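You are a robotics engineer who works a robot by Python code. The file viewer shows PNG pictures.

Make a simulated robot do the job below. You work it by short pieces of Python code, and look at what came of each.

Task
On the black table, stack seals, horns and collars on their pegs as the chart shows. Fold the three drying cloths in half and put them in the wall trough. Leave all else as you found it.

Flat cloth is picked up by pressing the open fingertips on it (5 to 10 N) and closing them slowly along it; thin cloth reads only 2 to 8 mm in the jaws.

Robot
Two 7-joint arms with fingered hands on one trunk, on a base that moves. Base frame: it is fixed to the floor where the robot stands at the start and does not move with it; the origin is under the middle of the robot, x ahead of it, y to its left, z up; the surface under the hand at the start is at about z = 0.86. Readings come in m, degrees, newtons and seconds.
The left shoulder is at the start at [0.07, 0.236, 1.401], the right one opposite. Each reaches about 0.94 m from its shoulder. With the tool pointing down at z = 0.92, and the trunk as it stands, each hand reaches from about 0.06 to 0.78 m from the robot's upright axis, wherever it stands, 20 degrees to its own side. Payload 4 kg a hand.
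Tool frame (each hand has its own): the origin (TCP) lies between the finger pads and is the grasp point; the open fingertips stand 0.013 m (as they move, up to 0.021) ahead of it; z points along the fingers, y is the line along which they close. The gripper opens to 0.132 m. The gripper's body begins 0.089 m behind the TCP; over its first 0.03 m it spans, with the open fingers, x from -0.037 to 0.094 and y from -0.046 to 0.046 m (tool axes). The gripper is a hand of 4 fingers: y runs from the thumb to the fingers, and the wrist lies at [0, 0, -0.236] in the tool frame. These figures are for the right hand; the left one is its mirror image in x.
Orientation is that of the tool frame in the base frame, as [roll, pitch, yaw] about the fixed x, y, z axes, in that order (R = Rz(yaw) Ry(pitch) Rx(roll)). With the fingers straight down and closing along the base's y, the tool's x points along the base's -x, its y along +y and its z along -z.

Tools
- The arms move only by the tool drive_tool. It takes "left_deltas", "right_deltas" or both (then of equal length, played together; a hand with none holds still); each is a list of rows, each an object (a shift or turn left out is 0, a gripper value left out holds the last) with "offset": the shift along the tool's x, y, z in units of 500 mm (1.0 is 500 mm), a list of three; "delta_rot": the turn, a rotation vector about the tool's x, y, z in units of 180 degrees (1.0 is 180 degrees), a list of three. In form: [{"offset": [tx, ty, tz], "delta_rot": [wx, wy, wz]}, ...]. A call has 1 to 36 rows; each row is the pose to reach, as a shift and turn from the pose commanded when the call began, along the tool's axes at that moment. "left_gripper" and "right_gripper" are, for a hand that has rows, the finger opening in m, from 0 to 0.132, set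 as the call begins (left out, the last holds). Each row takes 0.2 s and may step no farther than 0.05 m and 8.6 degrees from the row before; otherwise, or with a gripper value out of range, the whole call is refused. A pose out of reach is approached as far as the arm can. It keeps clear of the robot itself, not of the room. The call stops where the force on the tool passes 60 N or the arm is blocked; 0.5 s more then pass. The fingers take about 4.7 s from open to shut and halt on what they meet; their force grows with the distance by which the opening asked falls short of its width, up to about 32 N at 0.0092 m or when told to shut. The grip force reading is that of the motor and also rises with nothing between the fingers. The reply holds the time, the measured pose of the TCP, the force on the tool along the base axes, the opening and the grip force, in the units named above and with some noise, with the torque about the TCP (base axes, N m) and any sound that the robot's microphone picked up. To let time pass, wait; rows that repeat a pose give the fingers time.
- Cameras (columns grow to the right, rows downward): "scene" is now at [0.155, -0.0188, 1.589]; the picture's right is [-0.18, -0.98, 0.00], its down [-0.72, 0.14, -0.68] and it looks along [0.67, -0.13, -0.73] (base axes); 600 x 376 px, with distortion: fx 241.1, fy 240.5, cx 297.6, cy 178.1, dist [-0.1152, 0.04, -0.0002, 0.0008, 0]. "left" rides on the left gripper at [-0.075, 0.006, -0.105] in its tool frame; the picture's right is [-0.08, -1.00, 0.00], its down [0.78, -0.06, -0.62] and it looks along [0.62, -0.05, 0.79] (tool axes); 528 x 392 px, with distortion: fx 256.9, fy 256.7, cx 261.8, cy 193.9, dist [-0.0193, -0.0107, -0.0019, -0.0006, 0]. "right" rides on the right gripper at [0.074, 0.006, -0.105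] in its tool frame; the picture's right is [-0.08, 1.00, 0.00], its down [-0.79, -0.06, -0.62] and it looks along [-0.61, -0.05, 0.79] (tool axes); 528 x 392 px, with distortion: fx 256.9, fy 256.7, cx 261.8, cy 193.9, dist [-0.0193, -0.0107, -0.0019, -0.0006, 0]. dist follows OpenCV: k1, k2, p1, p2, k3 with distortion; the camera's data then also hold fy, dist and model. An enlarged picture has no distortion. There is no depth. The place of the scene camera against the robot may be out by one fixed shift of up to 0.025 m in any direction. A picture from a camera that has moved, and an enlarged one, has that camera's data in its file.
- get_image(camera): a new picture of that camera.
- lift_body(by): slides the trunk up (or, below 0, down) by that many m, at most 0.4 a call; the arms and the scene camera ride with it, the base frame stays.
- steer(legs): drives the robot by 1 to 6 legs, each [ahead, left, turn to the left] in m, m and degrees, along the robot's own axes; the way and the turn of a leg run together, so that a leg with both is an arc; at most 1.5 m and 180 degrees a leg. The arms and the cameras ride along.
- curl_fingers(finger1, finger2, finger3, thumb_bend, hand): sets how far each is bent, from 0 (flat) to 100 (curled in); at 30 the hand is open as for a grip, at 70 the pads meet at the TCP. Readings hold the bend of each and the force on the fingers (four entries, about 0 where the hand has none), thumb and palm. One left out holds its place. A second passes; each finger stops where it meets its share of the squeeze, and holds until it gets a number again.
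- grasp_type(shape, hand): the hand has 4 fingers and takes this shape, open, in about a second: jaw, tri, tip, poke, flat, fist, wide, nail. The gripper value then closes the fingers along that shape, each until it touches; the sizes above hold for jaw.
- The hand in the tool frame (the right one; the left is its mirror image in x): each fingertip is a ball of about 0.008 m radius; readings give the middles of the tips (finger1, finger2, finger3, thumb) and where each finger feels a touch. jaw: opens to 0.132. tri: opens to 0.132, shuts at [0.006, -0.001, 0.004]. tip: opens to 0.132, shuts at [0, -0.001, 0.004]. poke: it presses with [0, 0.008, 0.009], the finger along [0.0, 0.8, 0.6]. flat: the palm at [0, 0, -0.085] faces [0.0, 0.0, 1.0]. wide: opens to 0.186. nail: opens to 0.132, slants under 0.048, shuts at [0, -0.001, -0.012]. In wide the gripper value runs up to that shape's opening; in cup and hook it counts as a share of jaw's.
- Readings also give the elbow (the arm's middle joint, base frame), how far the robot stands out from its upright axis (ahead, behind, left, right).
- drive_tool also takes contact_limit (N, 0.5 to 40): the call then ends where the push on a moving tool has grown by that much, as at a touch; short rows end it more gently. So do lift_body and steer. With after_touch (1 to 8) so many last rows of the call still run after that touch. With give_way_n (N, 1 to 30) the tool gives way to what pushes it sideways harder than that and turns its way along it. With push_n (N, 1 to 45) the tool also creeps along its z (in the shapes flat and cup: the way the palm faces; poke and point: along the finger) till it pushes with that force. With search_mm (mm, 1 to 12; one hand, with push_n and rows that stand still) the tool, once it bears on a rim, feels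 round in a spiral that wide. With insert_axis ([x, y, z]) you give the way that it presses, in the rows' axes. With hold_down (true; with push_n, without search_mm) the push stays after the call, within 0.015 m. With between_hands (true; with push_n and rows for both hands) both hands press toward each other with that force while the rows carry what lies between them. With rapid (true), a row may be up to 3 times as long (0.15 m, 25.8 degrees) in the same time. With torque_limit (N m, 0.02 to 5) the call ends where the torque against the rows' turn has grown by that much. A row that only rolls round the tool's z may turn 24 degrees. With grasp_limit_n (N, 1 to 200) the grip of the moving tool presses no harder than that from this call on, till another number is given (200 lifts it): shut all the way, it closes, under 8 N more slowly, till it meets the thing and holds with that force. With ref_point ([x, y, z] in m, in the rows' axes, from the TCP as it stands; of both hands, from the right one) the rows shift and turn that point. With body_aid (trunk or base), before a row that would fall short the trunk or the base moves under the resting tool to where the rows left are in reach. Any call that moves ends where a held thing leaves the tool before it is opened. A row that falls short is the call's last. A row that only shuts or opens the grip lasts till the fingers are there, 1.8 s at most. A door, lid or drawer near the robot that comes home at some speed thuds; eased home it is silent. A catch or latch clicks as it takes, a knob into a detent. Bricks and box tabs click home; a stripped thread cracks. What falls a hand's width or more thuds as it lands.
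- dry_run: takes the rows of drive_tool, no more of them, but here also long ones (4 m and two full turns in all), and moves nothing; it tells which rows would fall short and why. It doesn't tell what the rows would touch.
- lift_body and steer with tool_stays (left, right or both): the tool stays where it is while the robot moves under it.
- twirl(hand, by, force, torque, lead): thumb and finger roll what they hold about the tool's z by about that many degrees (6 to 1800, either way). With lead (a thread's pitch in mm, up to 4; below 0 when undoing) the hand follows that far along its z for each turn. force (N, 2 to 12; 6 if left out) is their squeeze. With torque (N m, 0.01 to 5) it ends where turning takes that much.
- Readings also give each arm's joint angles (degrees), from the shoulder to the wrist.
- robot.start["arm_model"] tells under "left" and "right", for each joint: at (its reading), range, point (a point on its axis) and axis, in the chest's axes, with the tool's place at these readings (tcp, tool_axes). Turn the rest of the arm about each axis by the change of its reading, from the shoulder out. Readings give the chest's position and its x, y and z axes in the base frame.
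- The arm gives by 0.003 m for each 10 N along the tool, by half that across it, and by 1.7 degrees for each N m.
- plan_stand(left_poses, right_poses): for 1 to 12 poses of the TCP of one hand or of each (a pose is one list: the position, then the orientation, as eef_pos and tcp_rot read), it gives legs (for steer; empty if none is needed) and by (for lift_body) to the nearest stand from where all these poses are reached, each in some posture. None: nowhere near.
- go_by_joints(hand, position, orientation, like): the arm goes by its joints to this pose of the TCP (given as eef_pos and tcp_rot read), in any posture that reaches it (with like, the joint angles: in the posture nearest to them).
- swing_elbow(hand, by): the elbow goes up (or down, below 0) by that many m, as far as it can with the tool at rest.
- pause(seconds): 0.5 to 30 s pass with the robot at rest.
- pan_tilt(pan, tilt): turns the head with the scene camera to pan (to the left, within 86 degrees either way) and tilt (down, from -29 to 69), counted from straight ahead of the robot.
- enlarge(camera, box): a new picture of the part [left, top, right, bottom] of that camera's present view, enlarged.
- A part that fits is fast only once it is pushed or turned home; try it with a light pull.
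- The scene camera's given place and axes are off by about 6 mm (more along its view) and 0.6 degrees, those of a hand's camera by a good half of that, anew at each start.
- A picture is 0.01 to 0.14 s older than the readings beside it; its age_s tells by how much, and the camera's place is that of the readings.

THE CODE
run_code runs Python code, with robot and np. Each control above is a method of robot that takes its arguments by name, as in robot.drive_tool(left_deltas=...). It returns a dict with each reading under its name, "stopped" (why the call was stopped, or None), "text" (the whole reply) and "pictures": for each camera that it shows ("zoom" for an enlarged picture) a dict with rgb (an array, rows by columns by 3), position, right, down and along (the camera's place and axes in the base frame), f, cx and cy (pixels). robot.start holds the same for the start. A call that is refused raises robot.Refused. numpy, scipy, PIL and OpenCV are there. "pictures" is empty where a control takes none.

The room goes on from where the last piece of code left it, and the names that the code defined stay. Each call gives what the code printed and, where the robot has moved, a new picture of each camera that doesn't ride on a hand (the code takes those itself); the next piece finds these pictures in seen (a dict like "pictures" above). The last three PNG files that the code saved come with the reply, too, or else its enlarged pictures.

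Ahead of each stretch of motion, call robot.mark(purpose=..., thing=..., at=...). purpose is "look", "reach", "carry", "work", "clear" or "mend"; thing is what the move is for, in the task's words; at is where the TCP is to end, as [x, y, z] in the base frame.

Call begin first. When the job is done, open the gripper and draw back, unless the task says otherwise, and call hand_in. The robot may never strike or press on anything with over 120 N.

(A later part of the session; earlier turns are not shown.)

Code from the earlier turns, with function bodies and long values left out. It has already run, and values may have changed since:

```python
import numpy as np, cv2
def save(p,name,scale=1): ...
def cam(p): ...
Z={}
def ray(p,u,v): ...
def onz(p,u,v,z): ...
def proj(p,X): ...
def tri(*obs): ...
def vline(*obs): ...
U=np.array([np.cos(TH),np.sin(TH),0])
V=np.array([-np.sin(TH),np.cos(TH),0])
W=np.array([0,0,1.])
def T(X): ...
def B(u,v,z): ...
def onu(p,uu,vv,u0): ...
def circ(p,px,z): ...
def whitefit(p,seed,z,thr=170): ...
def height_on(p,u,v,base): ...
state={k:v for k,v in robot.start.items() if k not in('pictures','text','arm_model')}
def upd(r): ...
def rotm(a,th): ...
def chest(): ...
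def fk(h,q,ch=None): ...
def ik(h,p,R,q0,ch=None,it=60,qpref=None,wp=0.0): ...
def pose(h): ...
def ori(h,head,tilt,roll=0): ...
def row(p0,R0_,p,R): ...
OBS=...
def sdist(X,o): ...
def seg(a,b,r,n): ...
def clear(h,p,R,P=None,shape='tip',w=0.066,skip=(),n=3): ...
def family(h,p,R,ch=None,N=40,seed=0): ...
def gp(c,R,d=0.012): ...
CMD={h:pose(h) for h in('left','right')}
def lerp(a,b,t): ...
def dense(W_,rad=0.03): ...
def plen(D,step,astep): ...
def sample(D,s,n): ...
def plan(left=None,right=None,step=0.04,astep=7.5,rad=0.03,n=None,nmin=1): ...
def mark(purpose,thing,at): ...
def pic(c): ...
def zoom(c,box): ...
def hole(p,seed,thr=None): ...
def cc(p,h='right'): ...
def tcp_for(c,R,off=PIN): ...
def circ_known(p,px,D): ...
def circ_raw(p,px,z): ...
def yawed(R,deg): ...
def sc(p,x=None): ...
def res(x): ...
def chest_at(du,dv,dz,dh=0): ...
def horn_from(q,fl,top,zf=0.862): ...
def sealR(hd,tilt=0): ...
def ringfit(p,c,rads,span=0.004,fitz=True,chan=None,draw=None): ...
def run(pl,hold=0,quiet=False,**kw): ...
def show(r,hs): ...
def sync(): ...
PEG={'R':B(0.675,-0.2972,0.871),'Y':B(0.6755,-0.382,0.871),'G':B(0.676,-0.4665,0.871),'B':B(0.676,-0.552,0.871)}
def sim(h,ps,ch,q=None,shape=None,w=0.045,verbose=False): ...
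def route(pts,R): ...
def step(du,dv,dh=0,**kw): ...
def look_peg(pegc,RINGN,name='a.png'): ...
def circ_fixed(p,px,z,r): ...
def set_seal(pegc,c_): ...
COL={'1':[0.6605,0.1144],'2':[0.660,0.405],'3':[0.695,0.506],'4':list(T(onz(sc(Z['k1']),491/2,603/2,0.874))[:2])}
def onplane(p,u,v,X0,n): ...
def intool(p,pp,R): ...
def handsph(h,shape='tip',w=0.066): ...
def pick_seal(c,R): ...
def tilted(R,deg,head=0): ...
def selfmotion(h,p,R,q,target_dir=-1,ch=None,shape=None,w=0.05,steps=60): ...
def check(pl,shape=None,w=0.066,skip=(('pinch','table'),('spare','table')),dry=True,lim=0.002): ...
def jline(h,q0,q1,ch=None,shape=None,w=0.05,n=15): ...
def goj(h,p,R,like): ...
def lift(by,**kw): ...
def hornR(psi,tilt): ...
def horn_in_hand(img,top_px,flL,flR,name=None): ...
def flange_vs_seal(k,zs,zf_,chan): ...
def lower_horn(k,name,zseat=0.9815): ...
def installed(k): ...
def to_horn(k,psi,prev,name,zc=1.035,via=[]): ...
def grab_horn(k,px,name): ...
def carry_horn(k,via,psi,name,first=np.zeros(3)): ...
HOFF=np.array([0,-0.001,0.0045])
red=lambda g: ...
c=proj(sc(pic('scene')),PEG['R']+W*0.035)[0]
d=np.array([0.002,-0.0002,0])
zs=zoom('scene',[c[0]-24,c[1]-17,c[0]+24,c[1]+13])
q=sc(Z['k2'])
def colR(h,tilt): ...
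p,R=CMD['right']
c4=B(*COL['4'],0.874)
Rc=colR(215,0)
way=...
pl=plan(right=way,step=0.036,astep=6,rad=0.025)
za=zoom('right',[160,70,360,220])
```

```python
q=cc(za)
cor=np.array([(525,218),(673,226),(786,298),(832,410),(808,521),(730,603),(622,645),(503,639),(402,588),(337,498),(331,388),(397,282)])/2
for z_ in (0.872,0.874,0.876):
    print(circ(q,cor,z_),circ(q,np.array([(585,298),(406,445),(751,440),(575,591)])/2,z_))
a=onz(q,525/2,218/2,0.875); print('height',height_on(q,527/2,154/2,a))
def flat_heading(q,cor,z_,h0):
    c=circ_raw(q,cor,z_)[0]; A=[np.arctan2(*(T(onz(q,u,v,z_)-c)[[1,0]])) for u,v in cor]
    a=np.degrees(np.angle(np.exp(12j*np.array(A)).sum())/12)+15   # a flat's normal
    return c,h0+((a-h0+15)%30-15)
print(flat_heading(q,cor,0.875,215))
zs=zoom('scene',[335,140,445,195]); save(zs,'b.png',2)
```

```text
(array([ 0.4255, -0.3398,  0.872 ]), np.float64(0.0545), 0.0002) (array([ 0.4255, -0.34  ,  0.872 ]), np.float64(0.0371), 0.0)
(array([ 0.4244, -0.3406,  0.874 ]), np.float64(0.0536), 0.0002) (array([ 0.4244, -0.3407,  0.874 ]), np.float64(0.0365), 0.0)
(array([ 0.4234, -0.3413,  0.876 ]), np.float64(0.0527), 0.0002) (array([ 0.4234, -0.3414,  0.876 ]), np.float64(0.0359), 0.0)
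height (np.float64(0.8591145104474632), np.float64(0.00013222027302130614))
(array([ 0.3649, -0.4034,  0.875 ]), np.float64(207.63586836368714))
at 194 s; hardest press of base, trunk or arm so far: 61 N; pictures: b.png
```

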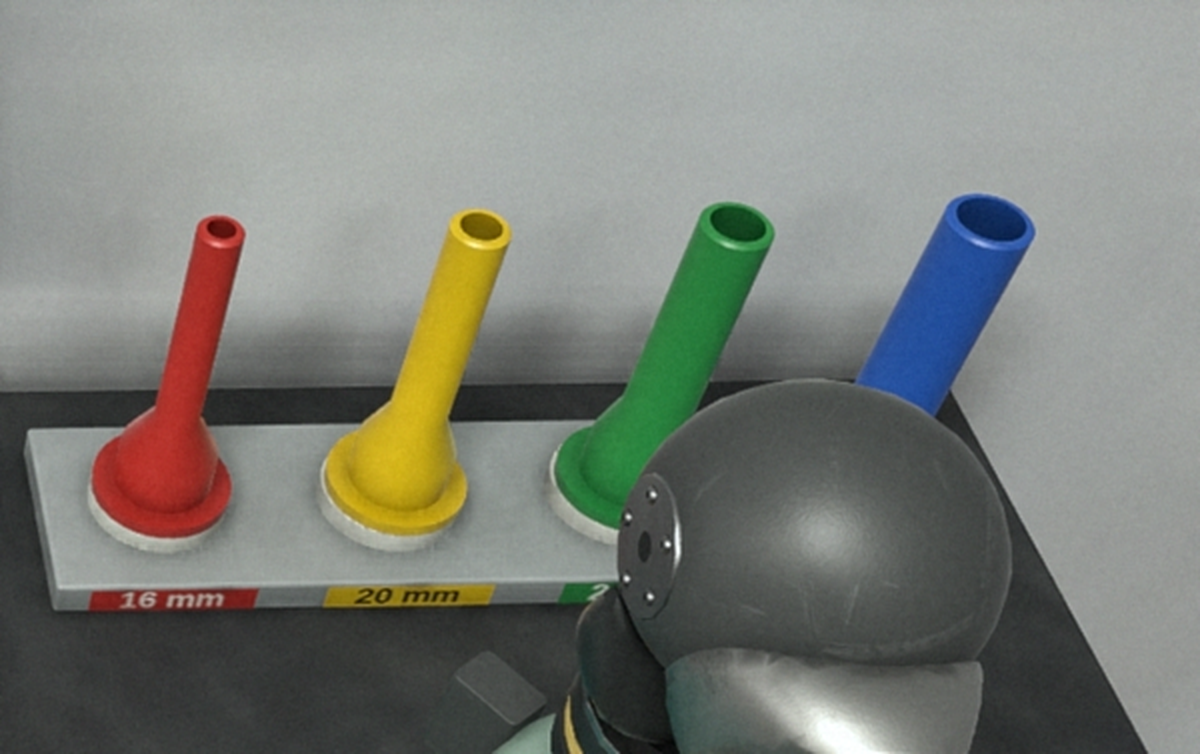

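```python
COLR=[(0.018,0,1)]
def grab_collar(c,R,lift_=0.012,zp=0.870):
    pg=tcp_for(np.r_[c[:2],zp],R,HOFF); p0,R0_=CMD['right']
    mark('reach','collar',pg)
    z0=p0[2]-pg[2]
    rows=[(pg+W*z0*0.75,lerp((p0,R0_),(p0,R),0.7)[1]),(pg+W*z0*0.45,R),(pg+W*z0*0.15,R),(pg,R)]
    r=run({'right':rows},quiet=True)
    r=run({'right':[CMD['right']]*3},right_gripper=0.036,grasp_limit_n=10)
    p,R=CMD['right']; mark('carry','collar',p+W*lift_)
    r=run({'right':[(p+W*lift_*t,R) for t in(0.2,0.6,1)]})
    zb=zoom('right',[160,110,360,260]); p,R=pose('right')
    c_,n=ringfit(cc(zb),p+R@HOFF+W*0.005,COLR,span=0.004,draw='a.png'); print('bore top',T(c_),n,R.T@(c_-p),T(c_-p-R@HOFF))
    return R.T@(c_-p)
c4,h4=flat_heading(q,cor,0.875,215)
CIN=grab_collar(c4,colR(h4,0),0.02); OBS.pop('c4')
```

```text
right T [ 0.424  -0.3397  0.8746] err [-0.0002 -0.0001  0.0003] ang 0.0 F [0.7, -0.2, -0.3] w 0.047 ff [0.0, 9.5, 0.1, 0.0, 9.9] touch [None, [0.0, 0.0254, 0.0046], None, [0.0, -0.027, 0.0027]] q [5.4, -0.8, 18.3, 105.1, -6.4, -110.0, -120.6] elb [ 0.0772 -0.2936  1.018 ]
  t 197.1 stopped None {'hardest press of base, trunk or arm so far': '61 N', 'stops so far': 1} chest z 1.3613
right T [ 0.4238 -0.3395  0.8953] err [-0.0001  0.0002  0.0007] ang 0.1 F [0.6, -0.2, -1.8] w 0.047 ff [0.0, 9.5, 0.0, 0.0, 9.4] touch [None, [0.0005, 0.0264, 0.0046], None, [-0.0001, -0.0257, 0.0035]] q [6.5, -0.8, 18.5, 107.4, -6.5, -113.3, -120.7] elb [ 0.0828 -0.2917  1.02  ]
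  t 198.1 stopped None {'hardest press of base, trunk or arm so far': '61 N', 'stops so far': 1} chest z 1.3613
bore top [ 0.4234 -0.3405  0.8953] 72 [ 0.0008 -0.0006 -0.    ] [-0.0009 -0.0001  0.0045]
at 198 s; hardest press of base, trunk or arm so far: 61 N; pictures: scene, a.png
```

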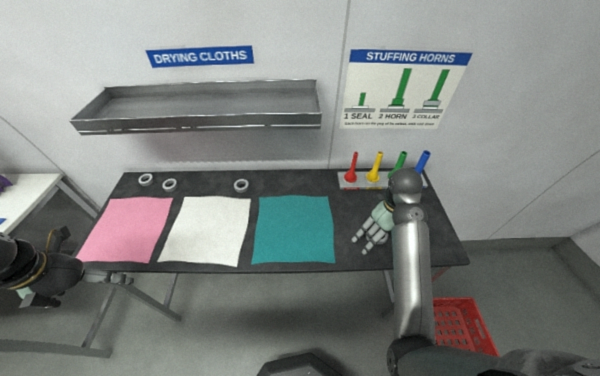

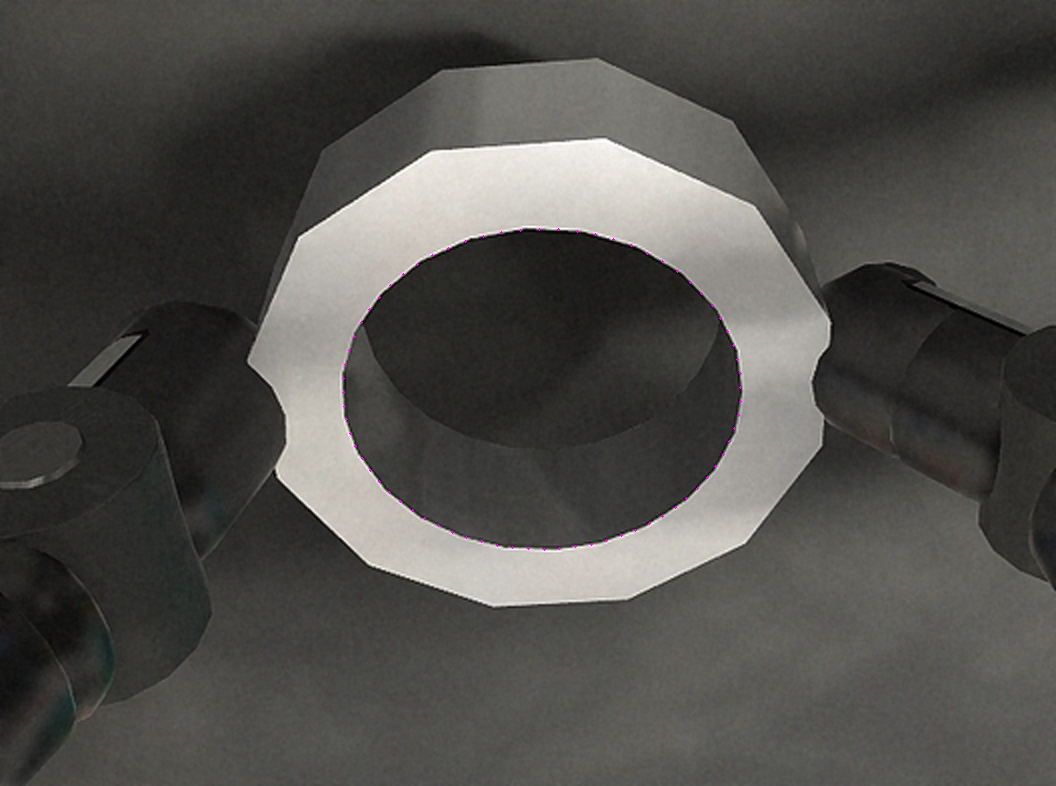

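```python
mark('carry','collar',PEG['B']+W*0.047)
r=step(0.062,0)
p,R=CMD['right']; h0=np.degrees(np.arctan2(R[:,0]@V,R[:,0]@U))%360
Rp=yawed(R,228-h0)
topB=np.r_[PEG['B'][:2],1.0025]
def over(top,R,gap): return tcp_for(top+W*(0.016+gap),R,CIN)
way=[(B(0.54,-0.42,0.97),tilted(yawed(R,5),18,-15)),(B(0.61,-0.52,1.045),tilted(yawed(R,14),14,-20)),(over(topB,Rp,0.022),tilted(Rp,2,-20)),(over(topB,Rp,0.010),Rp)]
pl=plan(right=way,step=0.034,astep=6,rad=0.03); assert check(pl,w=0.05)
r=run(pl)
za=zoom('right',[160,70,360,220]); save(za,'a.png',2)
```

```text
left T [0.3087 0.3841 1.0097] err [ 0.063   0.0004 -0.0007] ang 0.1 F [-0.1, -0.1, 0.1] w 0.1318 ff [0.1, 0.0, 0.0, 0.0, 0.1] touch None q [116.7, 80.9, -127.3, 125.8, -72.9, -8.5, -137.3] elb [0.0245 0.5143 1.3799]
right T [ 0.4874 -0.3393  0.8948] err [ 0.0636  0.0002 -0.0005] ang 0.0 F [0.1, -0.3, -1.7] w 0.047 ff [0.0, 9.5, 0.0, 0.1, 9.5] touch [None, [-0.0001, 0.0265, 0.0052], None, [0.0003, -0.0257, 0.0023]] q [6.4, -0.8, 18.5, 107.5, -6.5, -113.3, -120.7] elb [ 0.1455 -0.2917  1.0198]
  t 199.7 stopped None {'hardest press of base, trunk or arm so far': '61 N', 'stops so far': 1} chest z 1.3612
base [-0.0325 -0.0746  0.    ] 0.2
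right 12 rows; ikerr 0.000 q [  50.   25.   26.   54.  -14. -109. -150.] margins [ 73.  23. 113.  31.  70.   2.  22.] elbow [ 0.353  -0.4117  1.1823] [(0.013, 11, 'pinch', 'iB'), (0.031, 11, 'body', 'wall'), (0.033, 11, 'box', 'wall'), (0.043, 11, 'fore', 'wall'), (0.043, 11, 'wrist', 'wall')]
['every row is in reach']
right T [ 0.6729 -0.5493  1.0285] err [-0.0002 -0.0001  0.    ] ang 0.3 F [0.4, -0.4, -1.7] w 0.047 ff [0.1, 9.5, 0.1, 0.0, 9.5] touch [None, [0.0005, 0.0259, 0.0048], None, [-0.0003, -0.0256, 0.003]] q [48.9, 24.4, 27.0, 56.2, -16.0, -109.7, -148.8] elb [ 0.3509 -0.4109  1.1781]
  t 203.1 stopped None {'hardest press of base, trunk or arm so far': '61 N', 'stops so far': 1} chest z 1.3613
at 203 s; hardest press of base, trunk or arm so far: 61 N; pictures: scene, a.png
```

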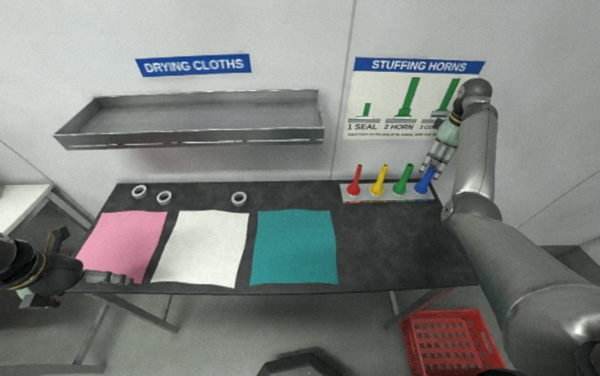

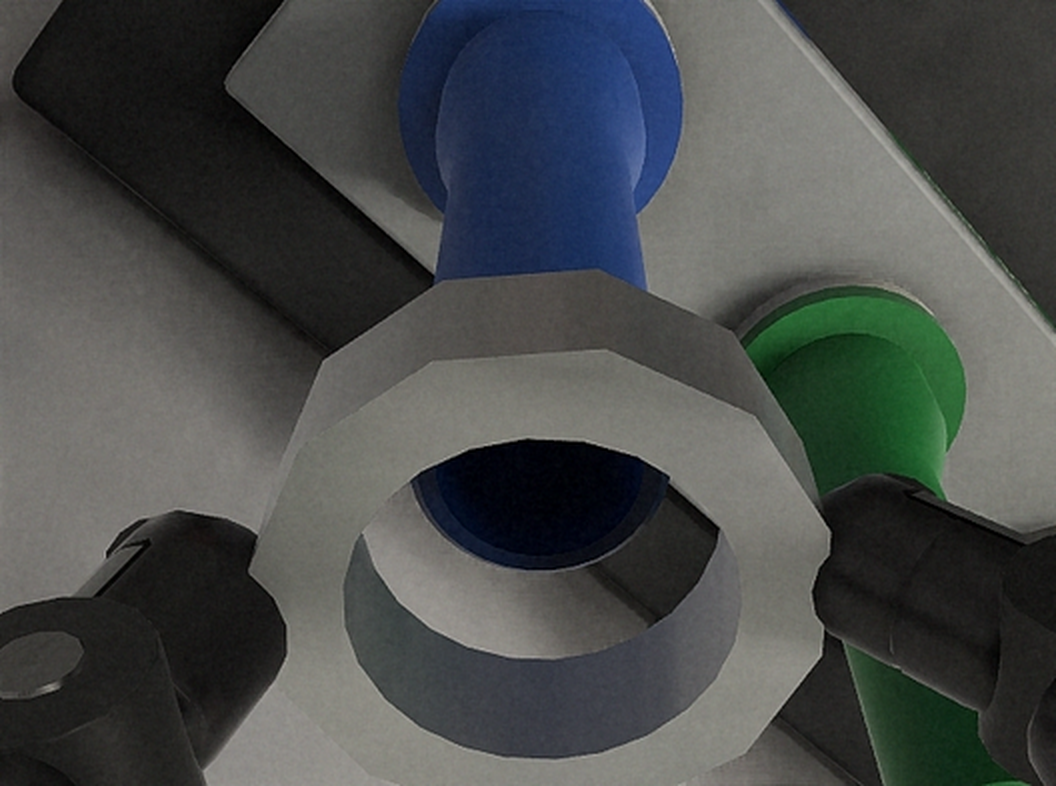

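```python
q=cc(za); p,R=pose('right')
c_,n=ringfit(q,p+R@CIN,COLR,span=0.003); print('bore top',T(c_),n,R.T@(c_-p))
for z_ in (1.001,1.0025,1.004): print(circ(q,np.array([(437,472),(641,468),(540,555),(470,528),(610,528)])/2,z_))
print('flange',circ(q,np.array([(399,105),(683,105),(444,216),(637,215),(433,8),(660,25)])/2,0.8835))
```

```text
bore top [ 0.6727 -0.5503  1.0286] 63 [ 0.0008 -0.0005 -0.0001]
(array([ 0.6737, -0.5494,  1.001 ]), np.float64(0.0219), 0.0002)
(array([ 0.6731, -0.5501,  1.0025]), np.float64(0.0216), 0.0002)
(array([ 0.6725, -0.5507,  1.004 ]), np.float64(0.0214), 0.0002)
flange (array([ 0.6723, -0.5501,  0.8835]), np.float64(0.0501), 0.0002)
at 203 s; hardest press of base, trunk or arm so far: 61 N; pictures: none, as the robot has not moved
```

```python
def lower_collar(k,top,zfast=0.932,zend=0.905):
    p,R=CMD['right']; cb=p+R@CIN; d=top-cb; d[2]=0; p=p+d
    mark('carry','collar',np.r_[p[:2],0.917])
    zs_=np.r_[p[2]-0.004,np.linspace(p[2]-0.014,zfast,6)]
    r=run({'right':[(np.r_[p[:2],z_],R) for z_ in zs_]},quiet=True)
    p,R=CMD['right']; cb=p+R@CIN; d=top-cb; d[2]=0; p=p+d
    r=run({'right':[(np.r_[p[:2],z_],R) for z_ in np.arange(zfast-0.004,zend-0.001,-0.004)]},contact_limit=3)
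    print('palm force',state['right_finger forces'])
    Rf=pic('right'); save(Rf,'a.png',2)
lower_collar('B',B(0.6727,-0.5501,1.0025))
```

```text
right T [ 0.6731 -0.5498  0.9142] err [ 0.0003 -0.0007  0.0102] ang 0.1 F [-0.7, -0.6, 0.0] w 0.047 ff [0.1, 9.5, 0.0, 0.0, 9.5] touch [None, [-0.0005, 0.0267, 0.0047], None, [0.0, -0.0266, 0.0032]] q [44.9, 25.3, 25.0, 43.1, -16.5, -93.2, -147.0] elb [ 0.3379 -0.417   1.1631]
  t 206.8 stopped stopped in row 7 (right hand): the force on the tool changed by as much as was asked; the commanded pose now lies on the row's line, as far along as the tool got {'hardest press of base, trunk or arm so far': '61 N', 'stops so far': 1} chest z 1.3612
palm force [0.1, 9.5, 0.0, 0.0, 9.5, 1.4]
at 207 s; hardest press of base, trunk or arm so far: 61 N; pictures: scene, a.png
```

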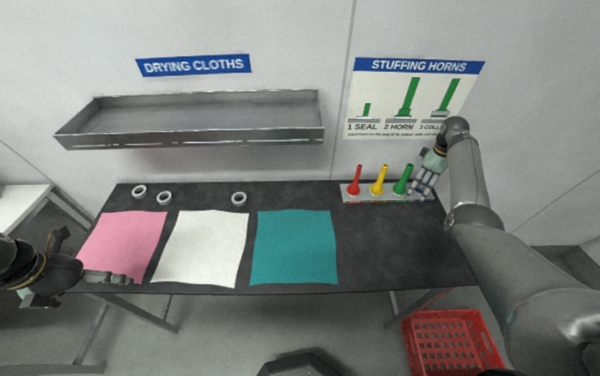

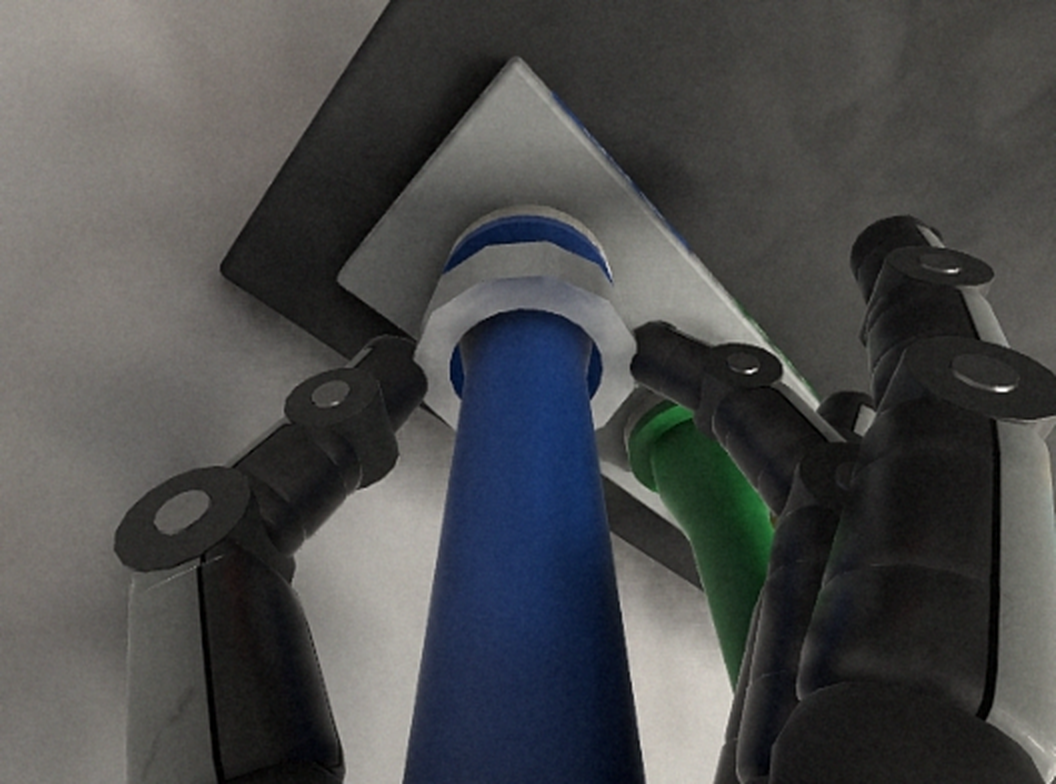

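```python
p,R=CMD['right']
mark('clear','collar',p+W*0.11)
r=run({'right':[(p+W*0.001,R),(p+W*0.002,R),(p+W*0.002,R)]},right_gripper=0.062)
print(r['text'].split('head pan')[-1])
zb=zoom('right',[170,80,350,215]); save(zb,'a.png',2)
c_,n=ringfit(cc(zb),PEG['B']+W*0.0285,[(0.018,0,1)],span=0.003); print(T(c_),n)
```

```text
right T [ 0.6737 -0.5492  0.9152] err [ 0.0006  0.0006 -0.001 ] ang 0.0 F [0.0, 0.0, -0.2] w 0.0588 ff [0.0, 0.1, 0.0, 0.1, 0.0] touch None q [45.0, 25.3, 25.0, 43.1, -16.6, -93.3, -147.0] elb [ 0.338  -0.4172  1.164 ]
  t 207.9 stopped None {'hardest press of base, trunk or arm so far': '61 N', 'stops so far': 1} chest z 1.3613
, tilt: [-10.6, 47.1]
hardest press of base, trunk or arm so far: 61 N
stops so far: 1
[ 0.672  -0.552   0.9018] 47
at 208 s; hardest press of base, trunk or arm so far: 61 N; pictures: scene, a.png
```

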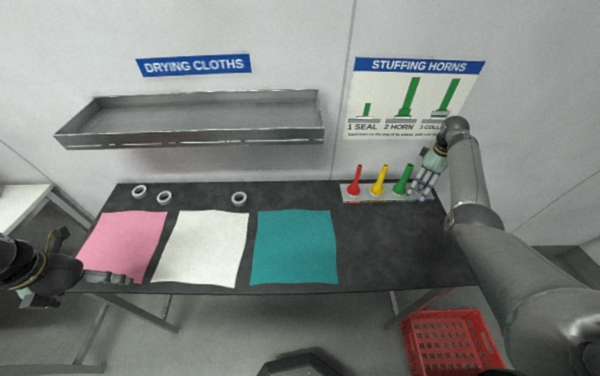

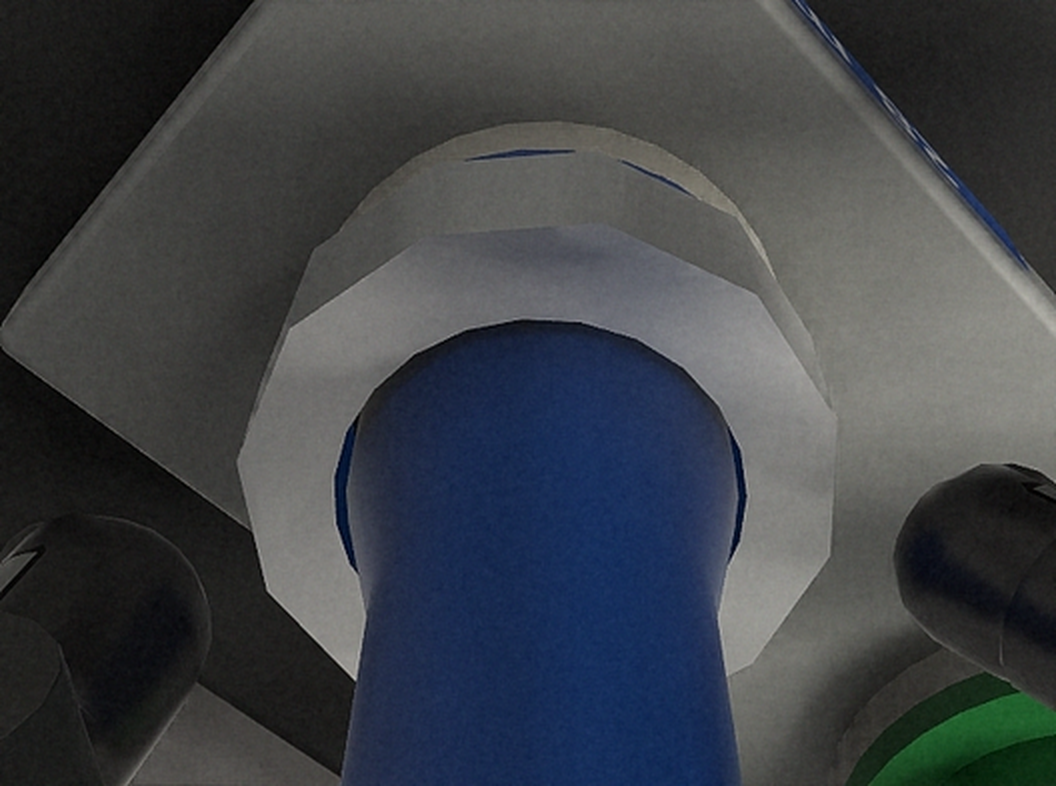

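```python
p,R=CMD['right']
R1=colR(222,0)
way=[(np.r_[p[:2],1.028],R),(B(0.60,-0.52,1.025),tilted(R1,12,-20)),(B(0.51,-0.36,0.945),tilted(R1,16,-8)),(B(0.485,-0.18,0.925),tilted(R1,17,10)),(B(0.482,-0.022,0.922),tilted(R1,17,22))]
pl=plan(right=way,step=0.042,astep=6,rad=0.03); ok=check(pl,w=0.066); print(ok)
```

```text
right 19 rows; ikerr 0.000 q [  9.  -3. -24. 106. -18. -99. -82.] margins [ 65.  17. 111.  25.  64.   2.  25.] elbow [ 0.1517 -0.2514  1.0244] [(0.004, 0, 'pinch', 'iB'), (0.016, 0, 'spare', 'iG'), (0.017, 0, 'spare', 'iB'), (0.018, 0, 'pinch', 'hubB'), (0.02, 0, 'pinch', 'colB')]
['every row is in reach']
True
at 208 s; hardest press of base, trunk or arm so far: 61 N; pictures: scene
```

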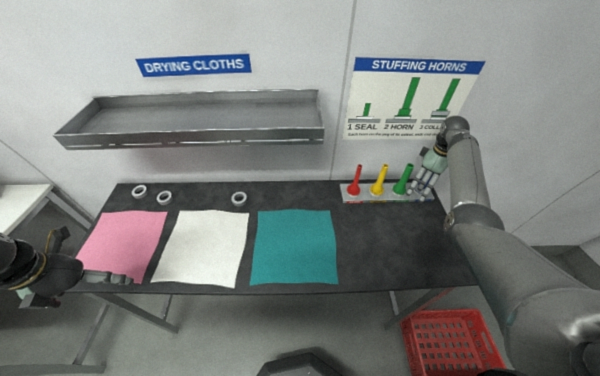

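```python
way[0]=(np.r_[p[:2],1.038],tilted(R,3,-20)); way[1]=(B(0.60,-0.52,1.03),tilted(R1,14,-20))
way=[(np.r_[p[:2],0.99],R)]+way
pl=plan(right=way,step=0.042,astep=6,rad=0.024); assert check(pl,w=0.066)
mark('reach','collar',B(*COL['1'],0.875))
r=run(pl,right_gripper=0.068)
r=step(0.072,0.135)
za=zoom('right',[150,40,400,227]); save(za,'a.png',2)
zs=zoom('scene',[365,160,475,225]); save(zs,'b.png',2)
```

```text
right 19 rows; ikerr 0.000 q [  9.  -3. -24. 106. -18. -99. -82.] margins [ 65.  17. 110.  25.  63.   3.  25.] elbow [ 0.1517 -0.2513  1.0244] [(0.004, 0, 'pinch', 'iB'), (0.016, 0, 'spare', 'iG'), (0.017, 0, 'spare', 'iB'), (0.018, 0, 'pinch', 'hubB'), (0.02, 0, 'pinch', 'colB')]
['every row is in reach']
right T [ 0.4815 -0.0218  0.9215] err [-0.0005  0.0002 -0.0005] ang 0.2 F [0.4, -0.2, -0.2] w 0.0677 ff [0.0, 0.1, 0.0, 0.0, 0.1] touch None q [8.4, -3.8, -22.8, 106.4, -20.4, -99.6, -80.1] elb [ 0.1491 -0.2497  1.024 ]
  t 212.8 stopped None {'hardest press of base, trunk or arm so far': '61 N', 'stops so far': 1} chest z 1.3616
left T [0.3807 0.5199 1.01  ] err [ 0.0733  0.1355 -0.0002] ang 0.1 F [-0.3, -0.1, 0.1] w 0.1318 ff [0.1, 0.0, 0.0, 0.1, 0.1] touch None q [116.6, 80.6, -127.3, 125.8, -72.9, -8.5, -137.1] elb [0.098  0.6493 1.3812]
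right T [0.5549 0.1144 0.9217] err [0.0734 0.1361 0.0002] ang 0.2 F [0.4, -0.1, -0.3] w 0.0677 ff [0.1, 0.1, 0.0, 0.0, 0.1] touch None q [8.4, -3.8, -22.8, 106.6, -20.4, -99.7, -80.1] elb [ 0.2227 -0.1144  1.0241]
  t 214.8 stopped None {'hardest press of base, trunk or arm so far': '61 N', 'stops so far': 1} chest z 1.3614
base [0.0494 0.0567 0.    ] 0.7
at 215 s; hardest press of base, trunk or arm so far: 61 N; pictures: scene, a.png, b.png
```

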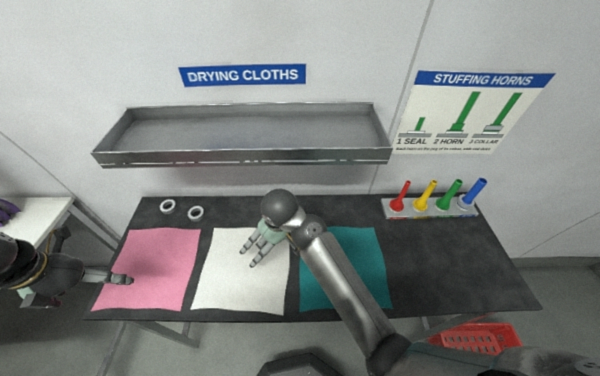

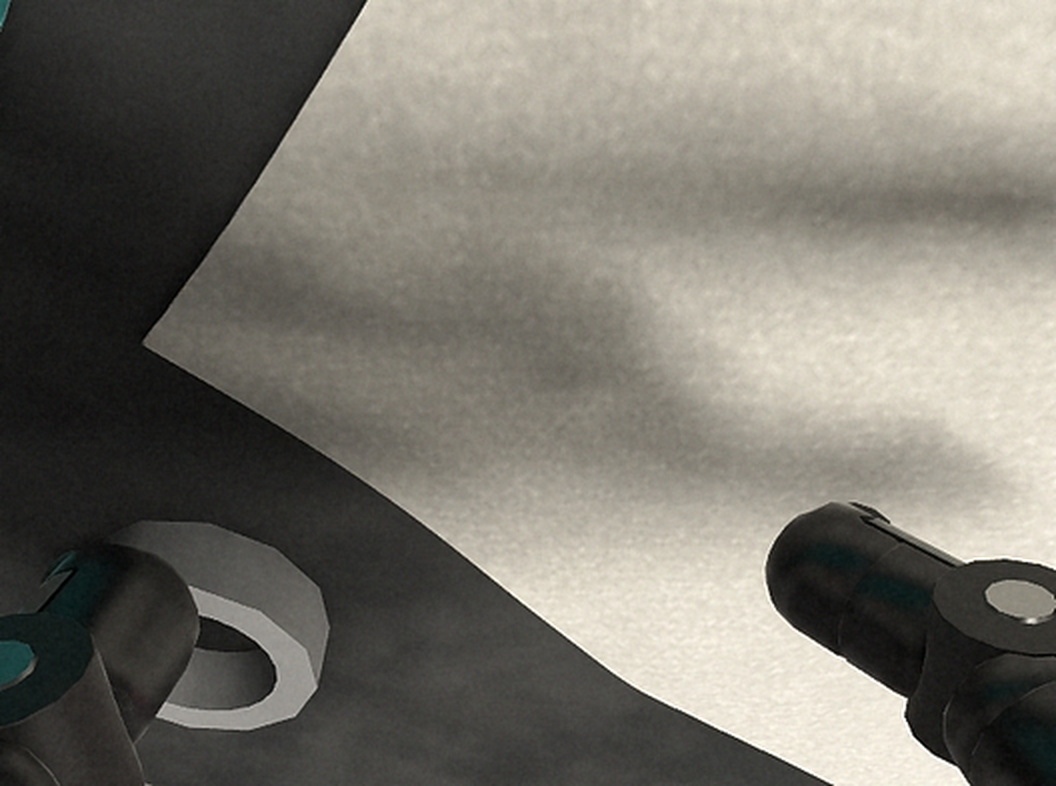

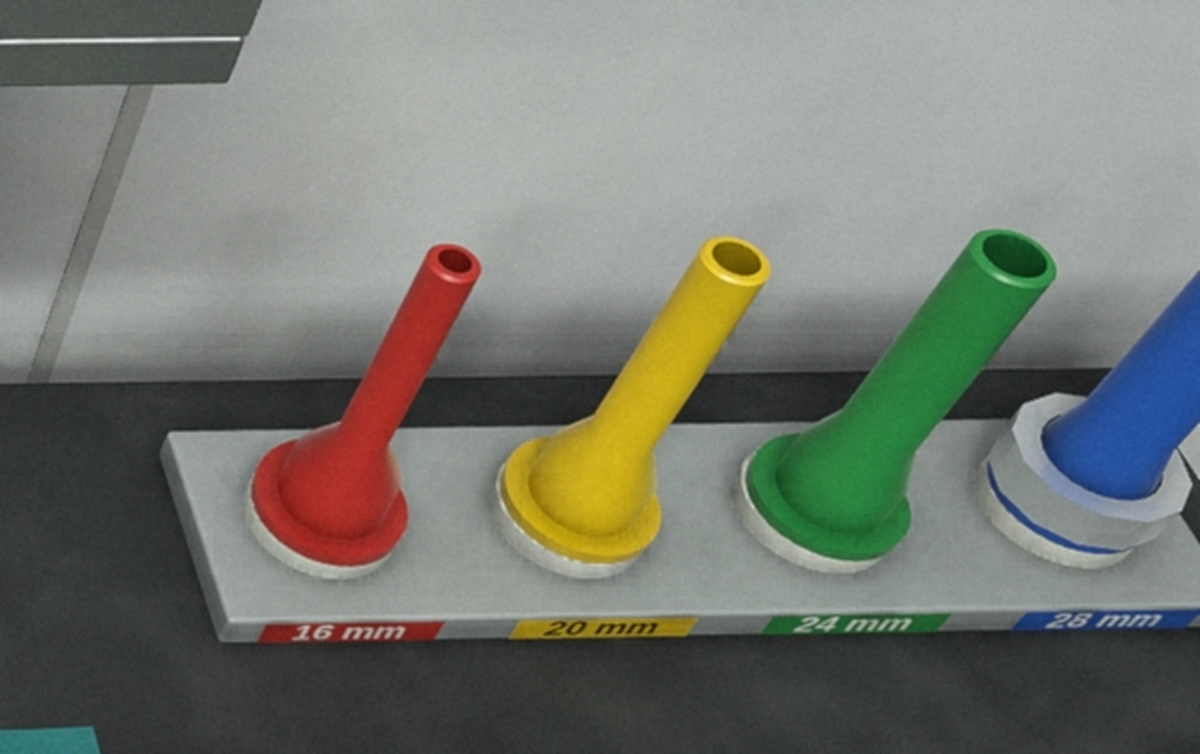

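```python
print(OBS)
p=pic('right'); save(p,'a.png',2)
s=pic('scene'); save(s,'b.png',2)
```

```text
{'trough': ('box', array([ 0.578, -0.155,  1.169]), array([0.82 , 0.505, 1.228])), 'wall': ('box', array([ 0.758, -2.   ,  0.   ]), array([1.2, 2. , 3. ])), 'table': ('box', array([ 0.325, -0.63 ,  0.83 ]), array([0.75 , 0.64 , 0.858])), 'c1': ('cyl', 0.661, 0.113, 0.858, 0.875, 0.028), 'c2': ('cyl', 0.669, 0.393, 0.858, 0.875, 0.028), 'c3': ('cyl', 0.7, 0.503, 0.858, 0.875, 0.028), 'brkR0': ('box', array([ 0.735, -0.148,  1.098]), array([ 0.77 , -0.124,  1.175])), 'brkR1': ('box', array([ 0.71 , -0.148,  1.115]), array([ 0.77 , -0.124,  1.175])), 'brkR2': ('box', array([ 0.685, -0.148,  1.13 ]), array([ 0.77 , -0.124,  1.175])), 'brkR3': ('box', array([ 0.66 , -0.148,  1.145]), array([ 0.77 , -0.124,  1.175])), 'brkR4': ('box', array([ 0.63 , -0.148,  1.158]), array([ 0.77 , -0.124,  1.175])), 'brkL0': ('box', array([0.735, 0.473, 1.098]), array([0.77 , 0.497, 1.175])), 'brkL1': ('box', array([0.71 , 0.473, 1.115]), array([0.77 , 0.497, 1.175])), 'brkL2': ('box', array([0.685, 0.473, 1.13 ]), array([0.77 , 0.497, 1.175])), 'brkL3': ('box', array([0.66 , 0.473, 1.145]), array([0.77 , 0.497, 1.175])), 'brkL4': ('box', array([0.63 , 0.473, 1.158]), array([0.77 , 0.497, 1.175])), 'iB': ('cyl', np.float64(0.6729999999999999), np.float64(-0.5503), 0.87, 1.003, 0.015), 'iG': ('cyl', np.float64(0.6736999999999999), np.float64(-0.4657), 0.87, 1.003, 0.013000000000000001), 'iY': ('cyl', np.float64(0.6741999999999999), np.float64(-0.3812999999999999), 0.87, 1.003, 0.011), 'iR': ('cyl', np.float64(0.6754999999999999), np.float64(-0.29649999999999993), 0.87, 1.003, 0.009000000000000001), 'hubR': ('cyl', np.float64(0.6754999999999999), np.float64(-0.29649999999999993), 0.87, 0.912, 0.018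), 'colR': ('cyl', np.float64(0.6754999999999999), np.float64(-0.29649999999999993), 0.87, 0.9, 0.028), 'hubY': ('cyl', np.float64(0.6741999999999999), np.float64(-0.3812999999999999), 0.87, 0.912, 0.018), 'colY': ('cyl', np.float64(0.6741999999999999), np.float64(-0.3812999999999999), 0.87, 0.9, 0.028), 'hubG': ('cyl', np.float64(0.6736999999999999), np.float64(-0.4657), 0.87, 0.912, 0.018), 'colG': ('cyl', np.float64(0.6736999999999999), np.float64(-0.4657), 0.87, 0.9, 0.028), 'hubB': ('cyl', np.float64(0.6729999999999999), np.float64(-0.5503), 0.87, 0.912, 0.018), 'colB': ('cyl', np.float64(0.6729999999999999), np.float64(-0.5503), 0.87, 0.9, 0.028)}
at 215 s; hardest press of base, trunk or arm so far: 61 N; pictures: a.png, b.png
```

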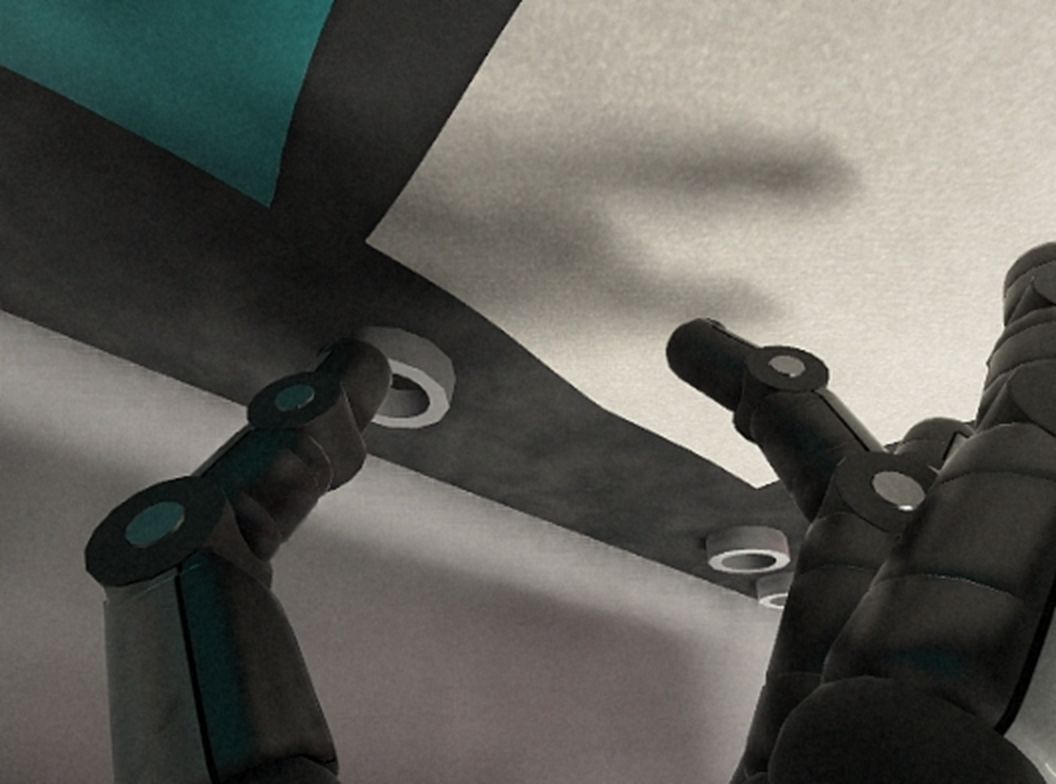

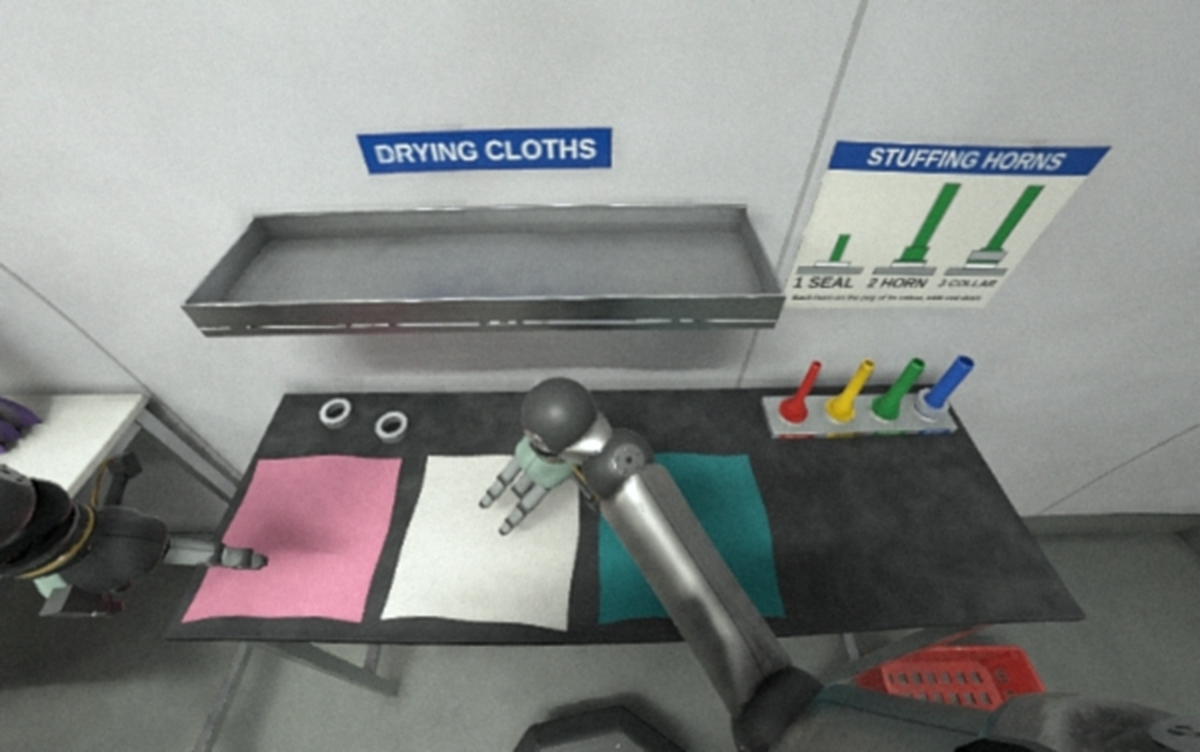

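```python
print(HOFF, CIN, COLR, COL)
print({k:v for k,v in state.items() if k not in('text','pictures')})
za=zoom('right',[140,130,260,230]); save(za,'a.png',1); print(za['rgb'].shape)
```

```text
[ 0.     -0.001   0.0045] [ 0.0008 -0.0006 -0.    ] [(0.018, 0, 1)] {'1': [0.661, 0.113], '2': [0.669, 0.393], '3': [0.7, 0.503], '4': [0.428, -0.343]}
{'stopped': None, 'clock': 214.8, 'left_eef_pos': [0.4578, 0.4535, 1.01], 'left_tcp_rot': [-180.0, 7.8, -179.6], 'left_force': [-0.3, -0.1, 0.1], 'left_moment': [0.02, -0.03, -0.01], 'left_gripper_width': 0.1318, 'left_finger_force': 0.0, 'left_shape': 'jaw', 'left_bend': [30.0, 30.0, 30.0, 30.0], 'left_finger forces': [0.1, 0.0, 0.0, 0.1, 0.1, 0.0], 'left_fingertips': [[-0.023, 0.074, 0.0051], [0.0003, 0.0741, 0.0055], [0.0233, 0.0741, 0.0046], [0.0, -0.0752, 0.0039]], 'left_joint angles': [116.6, 80.6, -127.3, 125.8, -72.9, -8.5, -137.1], 'left_elbow': [0.199, 0.6258, 1.3812], 'right_eef_pos': [0.566, 0.0256, 0.9217], 'right_tcp_rot': [-173.9, 15.6, -146.1], 'right_force': [0.4, -0.1, -0.3], 'right_moment': [0.02, 0.04, 0.0], 'right_gripper_width': 0.0677, 'right_finger_force': 0.1, 'right_shape': 'tip', 'right_bend': [2.0, 49.0, 2.0, 50.0], 'right_finger forces': [0.1, 0.1, 0.0, 0.0, 0.1, 0.0], 'right_fingertips': [[0.0224, 0.1019, -0.0126], [-0.0003, 0.0417, 0.0048], [-0.0231, 0.1005, -0.0097], [0.0001, -0.0441, 0.0046]], 'right_joint angles': [8.4, -3.8, -22.8, 106.6, -20.4, -99.7, -80.1], 'right_elbow': [0.2019, -0.148, 1.0241], 'trunk travel left (down, up)': [-0.841, 0.099], 'robot x, y, heading': [0.0577, 0.0482, 0.7], 'stands out': [0.55, 0.29, 0.65, 0.29], 'chest position': [0.0556, 0.054, 1.3614], 'chest axes': [[1.0, 0.0067, -0.0027], [-0.0067, 1.0, -0.0021], [0.0027, 0.0021, 1.0]], 'head pan, tilt': [-10.6, 47.1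], "left joints allow a turn about the tool's z of": [30.0, -310.0], "right joints allow a turn about the tool's z of": [310.0, -40.0], 'stopped in row 6 (right hand)': "the force on the tool changed by as much as was asked; the commanded pose now lies on the row's line, as far along as the tool got", 'left_mean force': [-0.22, 0.08, 0.08], 'right_mean force': [0.49, -0.19, -0.17], 'right_touch': [None, [-0.0005, 0.0267, 0.0047], None, [0.0, -0.0266, 0.0032]], 'stopped in row 3 (right hand)': "the force on the tool changed by as much as was asked; the commanded pose now lies on the row's line, as far along as the tool got", 'stopped in row 5 (right hand)': "the force on the tool changed by as much as was asked; the commanded pose now lies on the row's line, as far along as the tool got", 'the right wrist leant on something, up to 29 N': '', 'stopped in row 8 (right hand)': "the force on the tool changed by as much as was asked; the commanded pose now lies on the row's line, as far along as the tool got", 'the right forearm leant on something, up to 15 N': '', 'right hand out of reach, approached as far as the arm can': 'row 1', 'the right forearm leant on something, up to 64 N': '', 'hardest press of base, trunk or arm so far': '61 N', 'stops so far': 1, 'stopped (right hand)': 'the arm was blocked (forearm on something outside); the commanded pose is now the measured one', 'stopped in row 7 (right hand)': "the force on the tool changed by as much as was asked; the commanded pose now lies on the row's line, as far along as the tool got", 'stopped in row 12 (right hand)': "the force on the tool changed by as much as was asked; the commanded pose now lies on the row's line, as far along as the tool got", 'stopped in row 13 (right hand)': "the force on the tool changed by as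 much as was asked; the commanded pose now lies on the row's line, as far along as the tool got"}
(393, 528, 3)
at 215 s; hardest press of base, trunk or arm so far: 61 N; pictures: a.png
```

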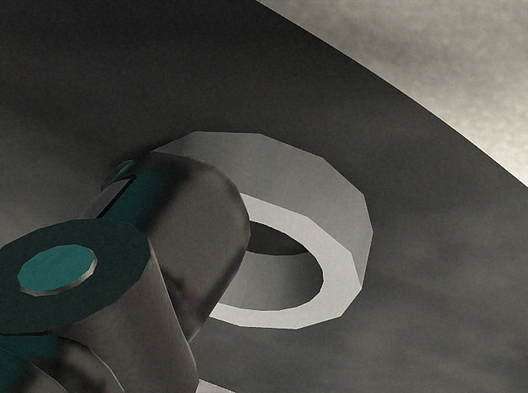

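```python
q=cc(za)
cor=[(361,289),(341,316),(298,329),(239,326),(355,256),(316,219)]
c1,h1=flat_heading(q,cor,0.875,222); print(T(c1),h1,circ_raw(q,cor,0.875)[1])
corb=[(199,131),(259,134),(320,156),(363,193),(373,233)]
cb_,hb=flat_heading(q,corb,0.859,222); print(T(cb_),hb,circ_raw(q,corb,0.859)[1])
for u,v in cor: print(T(onz(q,u,v,0.875)))
for u,v in corb: print(T(onz(q,u,v,0.859)))
```

```text
[0.6587 0.1131 0.875 ] 218.0830314579178 0.05419638625522999
[0.6592 0.1138 0.859 ] 219.63202714870374 0.053305493291390144
[0.648  0.1378 0.875 ]
[0.6614 0.1402 0.875 ]
[0.6741 0.1355 0.875 ]
[0.6833 0.1243 0.875 ]
[0.6378 0.1303 0.875 ]
[0.632  0.1178 0.875 ]
[0.6429 0.0926 0.859 ]
[0.6351 0.1026 0.859 ]
[0.6326 0.1156 0.859 ]
[0.6371 0.1288 0.859 ]
[0.6485 0.1381 0.859 ]
at 215 s; hardest press of base, trunk or arm so far: 61 N; pictures: none, as the robot has not moved
```

```python
c1=B(0.659,0.1135,0.875); OBS['c1']=('cyl',0.659,0.1135,0.858,0.875,0.027)
R1=colR(219,0)
way=[(B(0.574,0.111,0.893),tilted(R1,12,22)),(B(0.622,0.109,0.883),R1),(tcp_for(np.r_[c1[:2],0.878],R1,HOFF),R1)]
pl=plan(right=way,step=0.025,astep=5,rad=0.02)
ok=check(pl,w=0.068); print(ok)
for p,R in pl['right']: print(T(p),clear('right',p,R,None,'tip',0.068,(('pinch','table'),('spare','table')),3))
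```

```text
right 7 rows; ikerr 0.000 q [ 33. -11. -11.  65. -17. -99. -87.] margins [ 76.  12. 126.  41.  64.  12.  85.] elbow [ 0.3445 -0.0548  1.0933] [(-0.001, 4, 'pinch', 'c1'), (0.005, 2, 'fore', 'trough'), (0.006, 2, 'wrist', 'trough'), (0.042, 6, 'box', 'wall'), (0.044, 2, 'body', 'trough')]
['every row is in reach']
False
[0.5615 0.1132 0.9118] [(0.037, 'wrist', 'trough'), (0.046, 'pinch', 'c1'), (0.053, 'body', 'trough')]
[0.5757 0.1113 0.8961] [(0.02, 'wrist', 'trough'), (0.03, 'pinch', 'c1'), (0.049, 'body', 'trough')]
[0.5929 0.1102 0.8891] [(0.006, 'wrist', 'trough'), (0.016, 'pinch', 'c1'), (0.044, 'body', 'trough')]
[0.6112 0.1096 0.8854] [(0.006, 'pinch', 'c1'), (0.006, 'wrist', 'trough'), (0.046, 'body', 'trough')]
[0.6326 0.1107 0.883 ] [(-0.001, 'pinch', 'c1'), (0.008, 'wrist', 'trough'), (0.048, 'body', 'trough')]
[0.6498 0.113  0.8826] [(0.001, 'pinch', 'c1'), (0.008, 'wrist', 'trough'), (0.048, 'body', 'trough')]
[0.6584 0.1143 0.8825] [(0.005, 'pinch', 'c1'), (0.008, 'wrist', 'trough'), (0.042, 'box', 'wall')]
at 215 s; hardest press of base, trunk or arm so far: 61 N; pictures: scene
```

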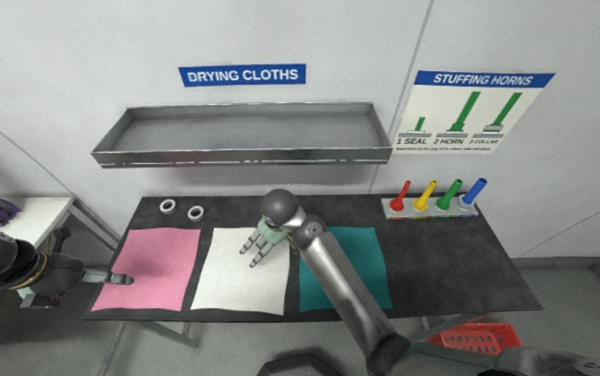

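```python
way=[(B(0.574,0.108,0.891),tilted(R1,12,22)),(B(0.615,0.103,0.882),R1),(B(0.642,0.103,0.882),R1),(tcp_for(np.r_[c1[:2],0.877],R1,HOFF),R1)]
pl=plan(right=way,step=0.02,astep=5,rad=0.012)
ok=check(pl,w=0.068); print(ok)
for p,R in pl['right']: print(T(p),clear('right',p,R,None,'tip',0.068,(('pinch','table'),('spare','table')),3))
assert ok
mark('reach','collar',tcp_for(np.r_[c1[:2],0.870],R1,HOFF))
r=run(pl)
za=zoom('right',[160,70,360,220]); save(za,'a.png',1)
```

```text
right 8 rows; ikerr 0.000 q [ 33. -11. -11.  65. -17. -99. -87.] margins [ 76.  12. 125.  41.  64.  11.  85.] elbow [ 0.3445 -0.055   1.0932] [(0.005, 6, 'pinch', 'c1'), (0.006, 3, 'fore', 'trough'), (0.007, 3, 'wrist', 'trough'), (0.042, 7, 'box', 'wall'), (0.046, 7, 'body', 'wall')]
['every row is in reach']
True
[0.5603 0.1126 0.913 ] [(0.039, 'wrist', 'trough'), (0.048, 'pinch', 'c1'), (0.054, 'body', 'trough')]
[0.5704 0.1093 0.8975] [(0.028, 'wrist', 'trough'), (0.036, 'pinch', 'c1'), (0.053, 'body', 'trough')]
[0.5856 0.1066 0.8885] [(0.011, 'wrist', 'trough'), (0.024, 'pinch', 'c1'), (0.047, 'body', 'trough')]
[0.6017 0.1046 0.8849] [(0.007, 'wrist', 'trough'), (0.015, 'pinch', 'c1'), (0.047, 'body', 'trough')]
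[0.6198 0.1031 0.8822] [(0.009, 'pinch', 'c1'), (0.009, 'wrist', 'trough'), (0.049, 'body', 'trough')]
[0.6386 0.1038 0.882 ] [(0.007, 'pinch', 'c1'), (0.009, 'wrist', 'trough'), (0.049, 'body', 'trough')]
[0.6522 0.11   0.8817] [(0.005, 'pinch', 'c1'), (0.009, 'wrist', 'trough'), (0.048, 'box', 'wall')]
[0.6584 0.1143 0.8815] [(0.005, 'pinch', 'c1'), (0.01, 'wrist', 'trough'), (0.042, 'box', 'wall')]
right T [0.6583 0.114  0.8818] err [-0.0001 -0.0002  0.0003] ang 0.2 F [0.3, -0.1, -0.2] w 0.0677 ff [0.0, 0.0, 0.0, 0.0, 0.0] touch None q [31.5, -10.6, -13.5, 67.1, -9.1, -100.0, -93.6] elb [ 0.3405 -0.0591  1.0879]
  t 217.5 stopped None {'hardest press of base, trunk or arm so far': '61 N', 'stops so far': 1} chest z 1.3612
at 218 s; hardest press of base, trunk or arm so far: 61 N; pictures: scene, a.png
```

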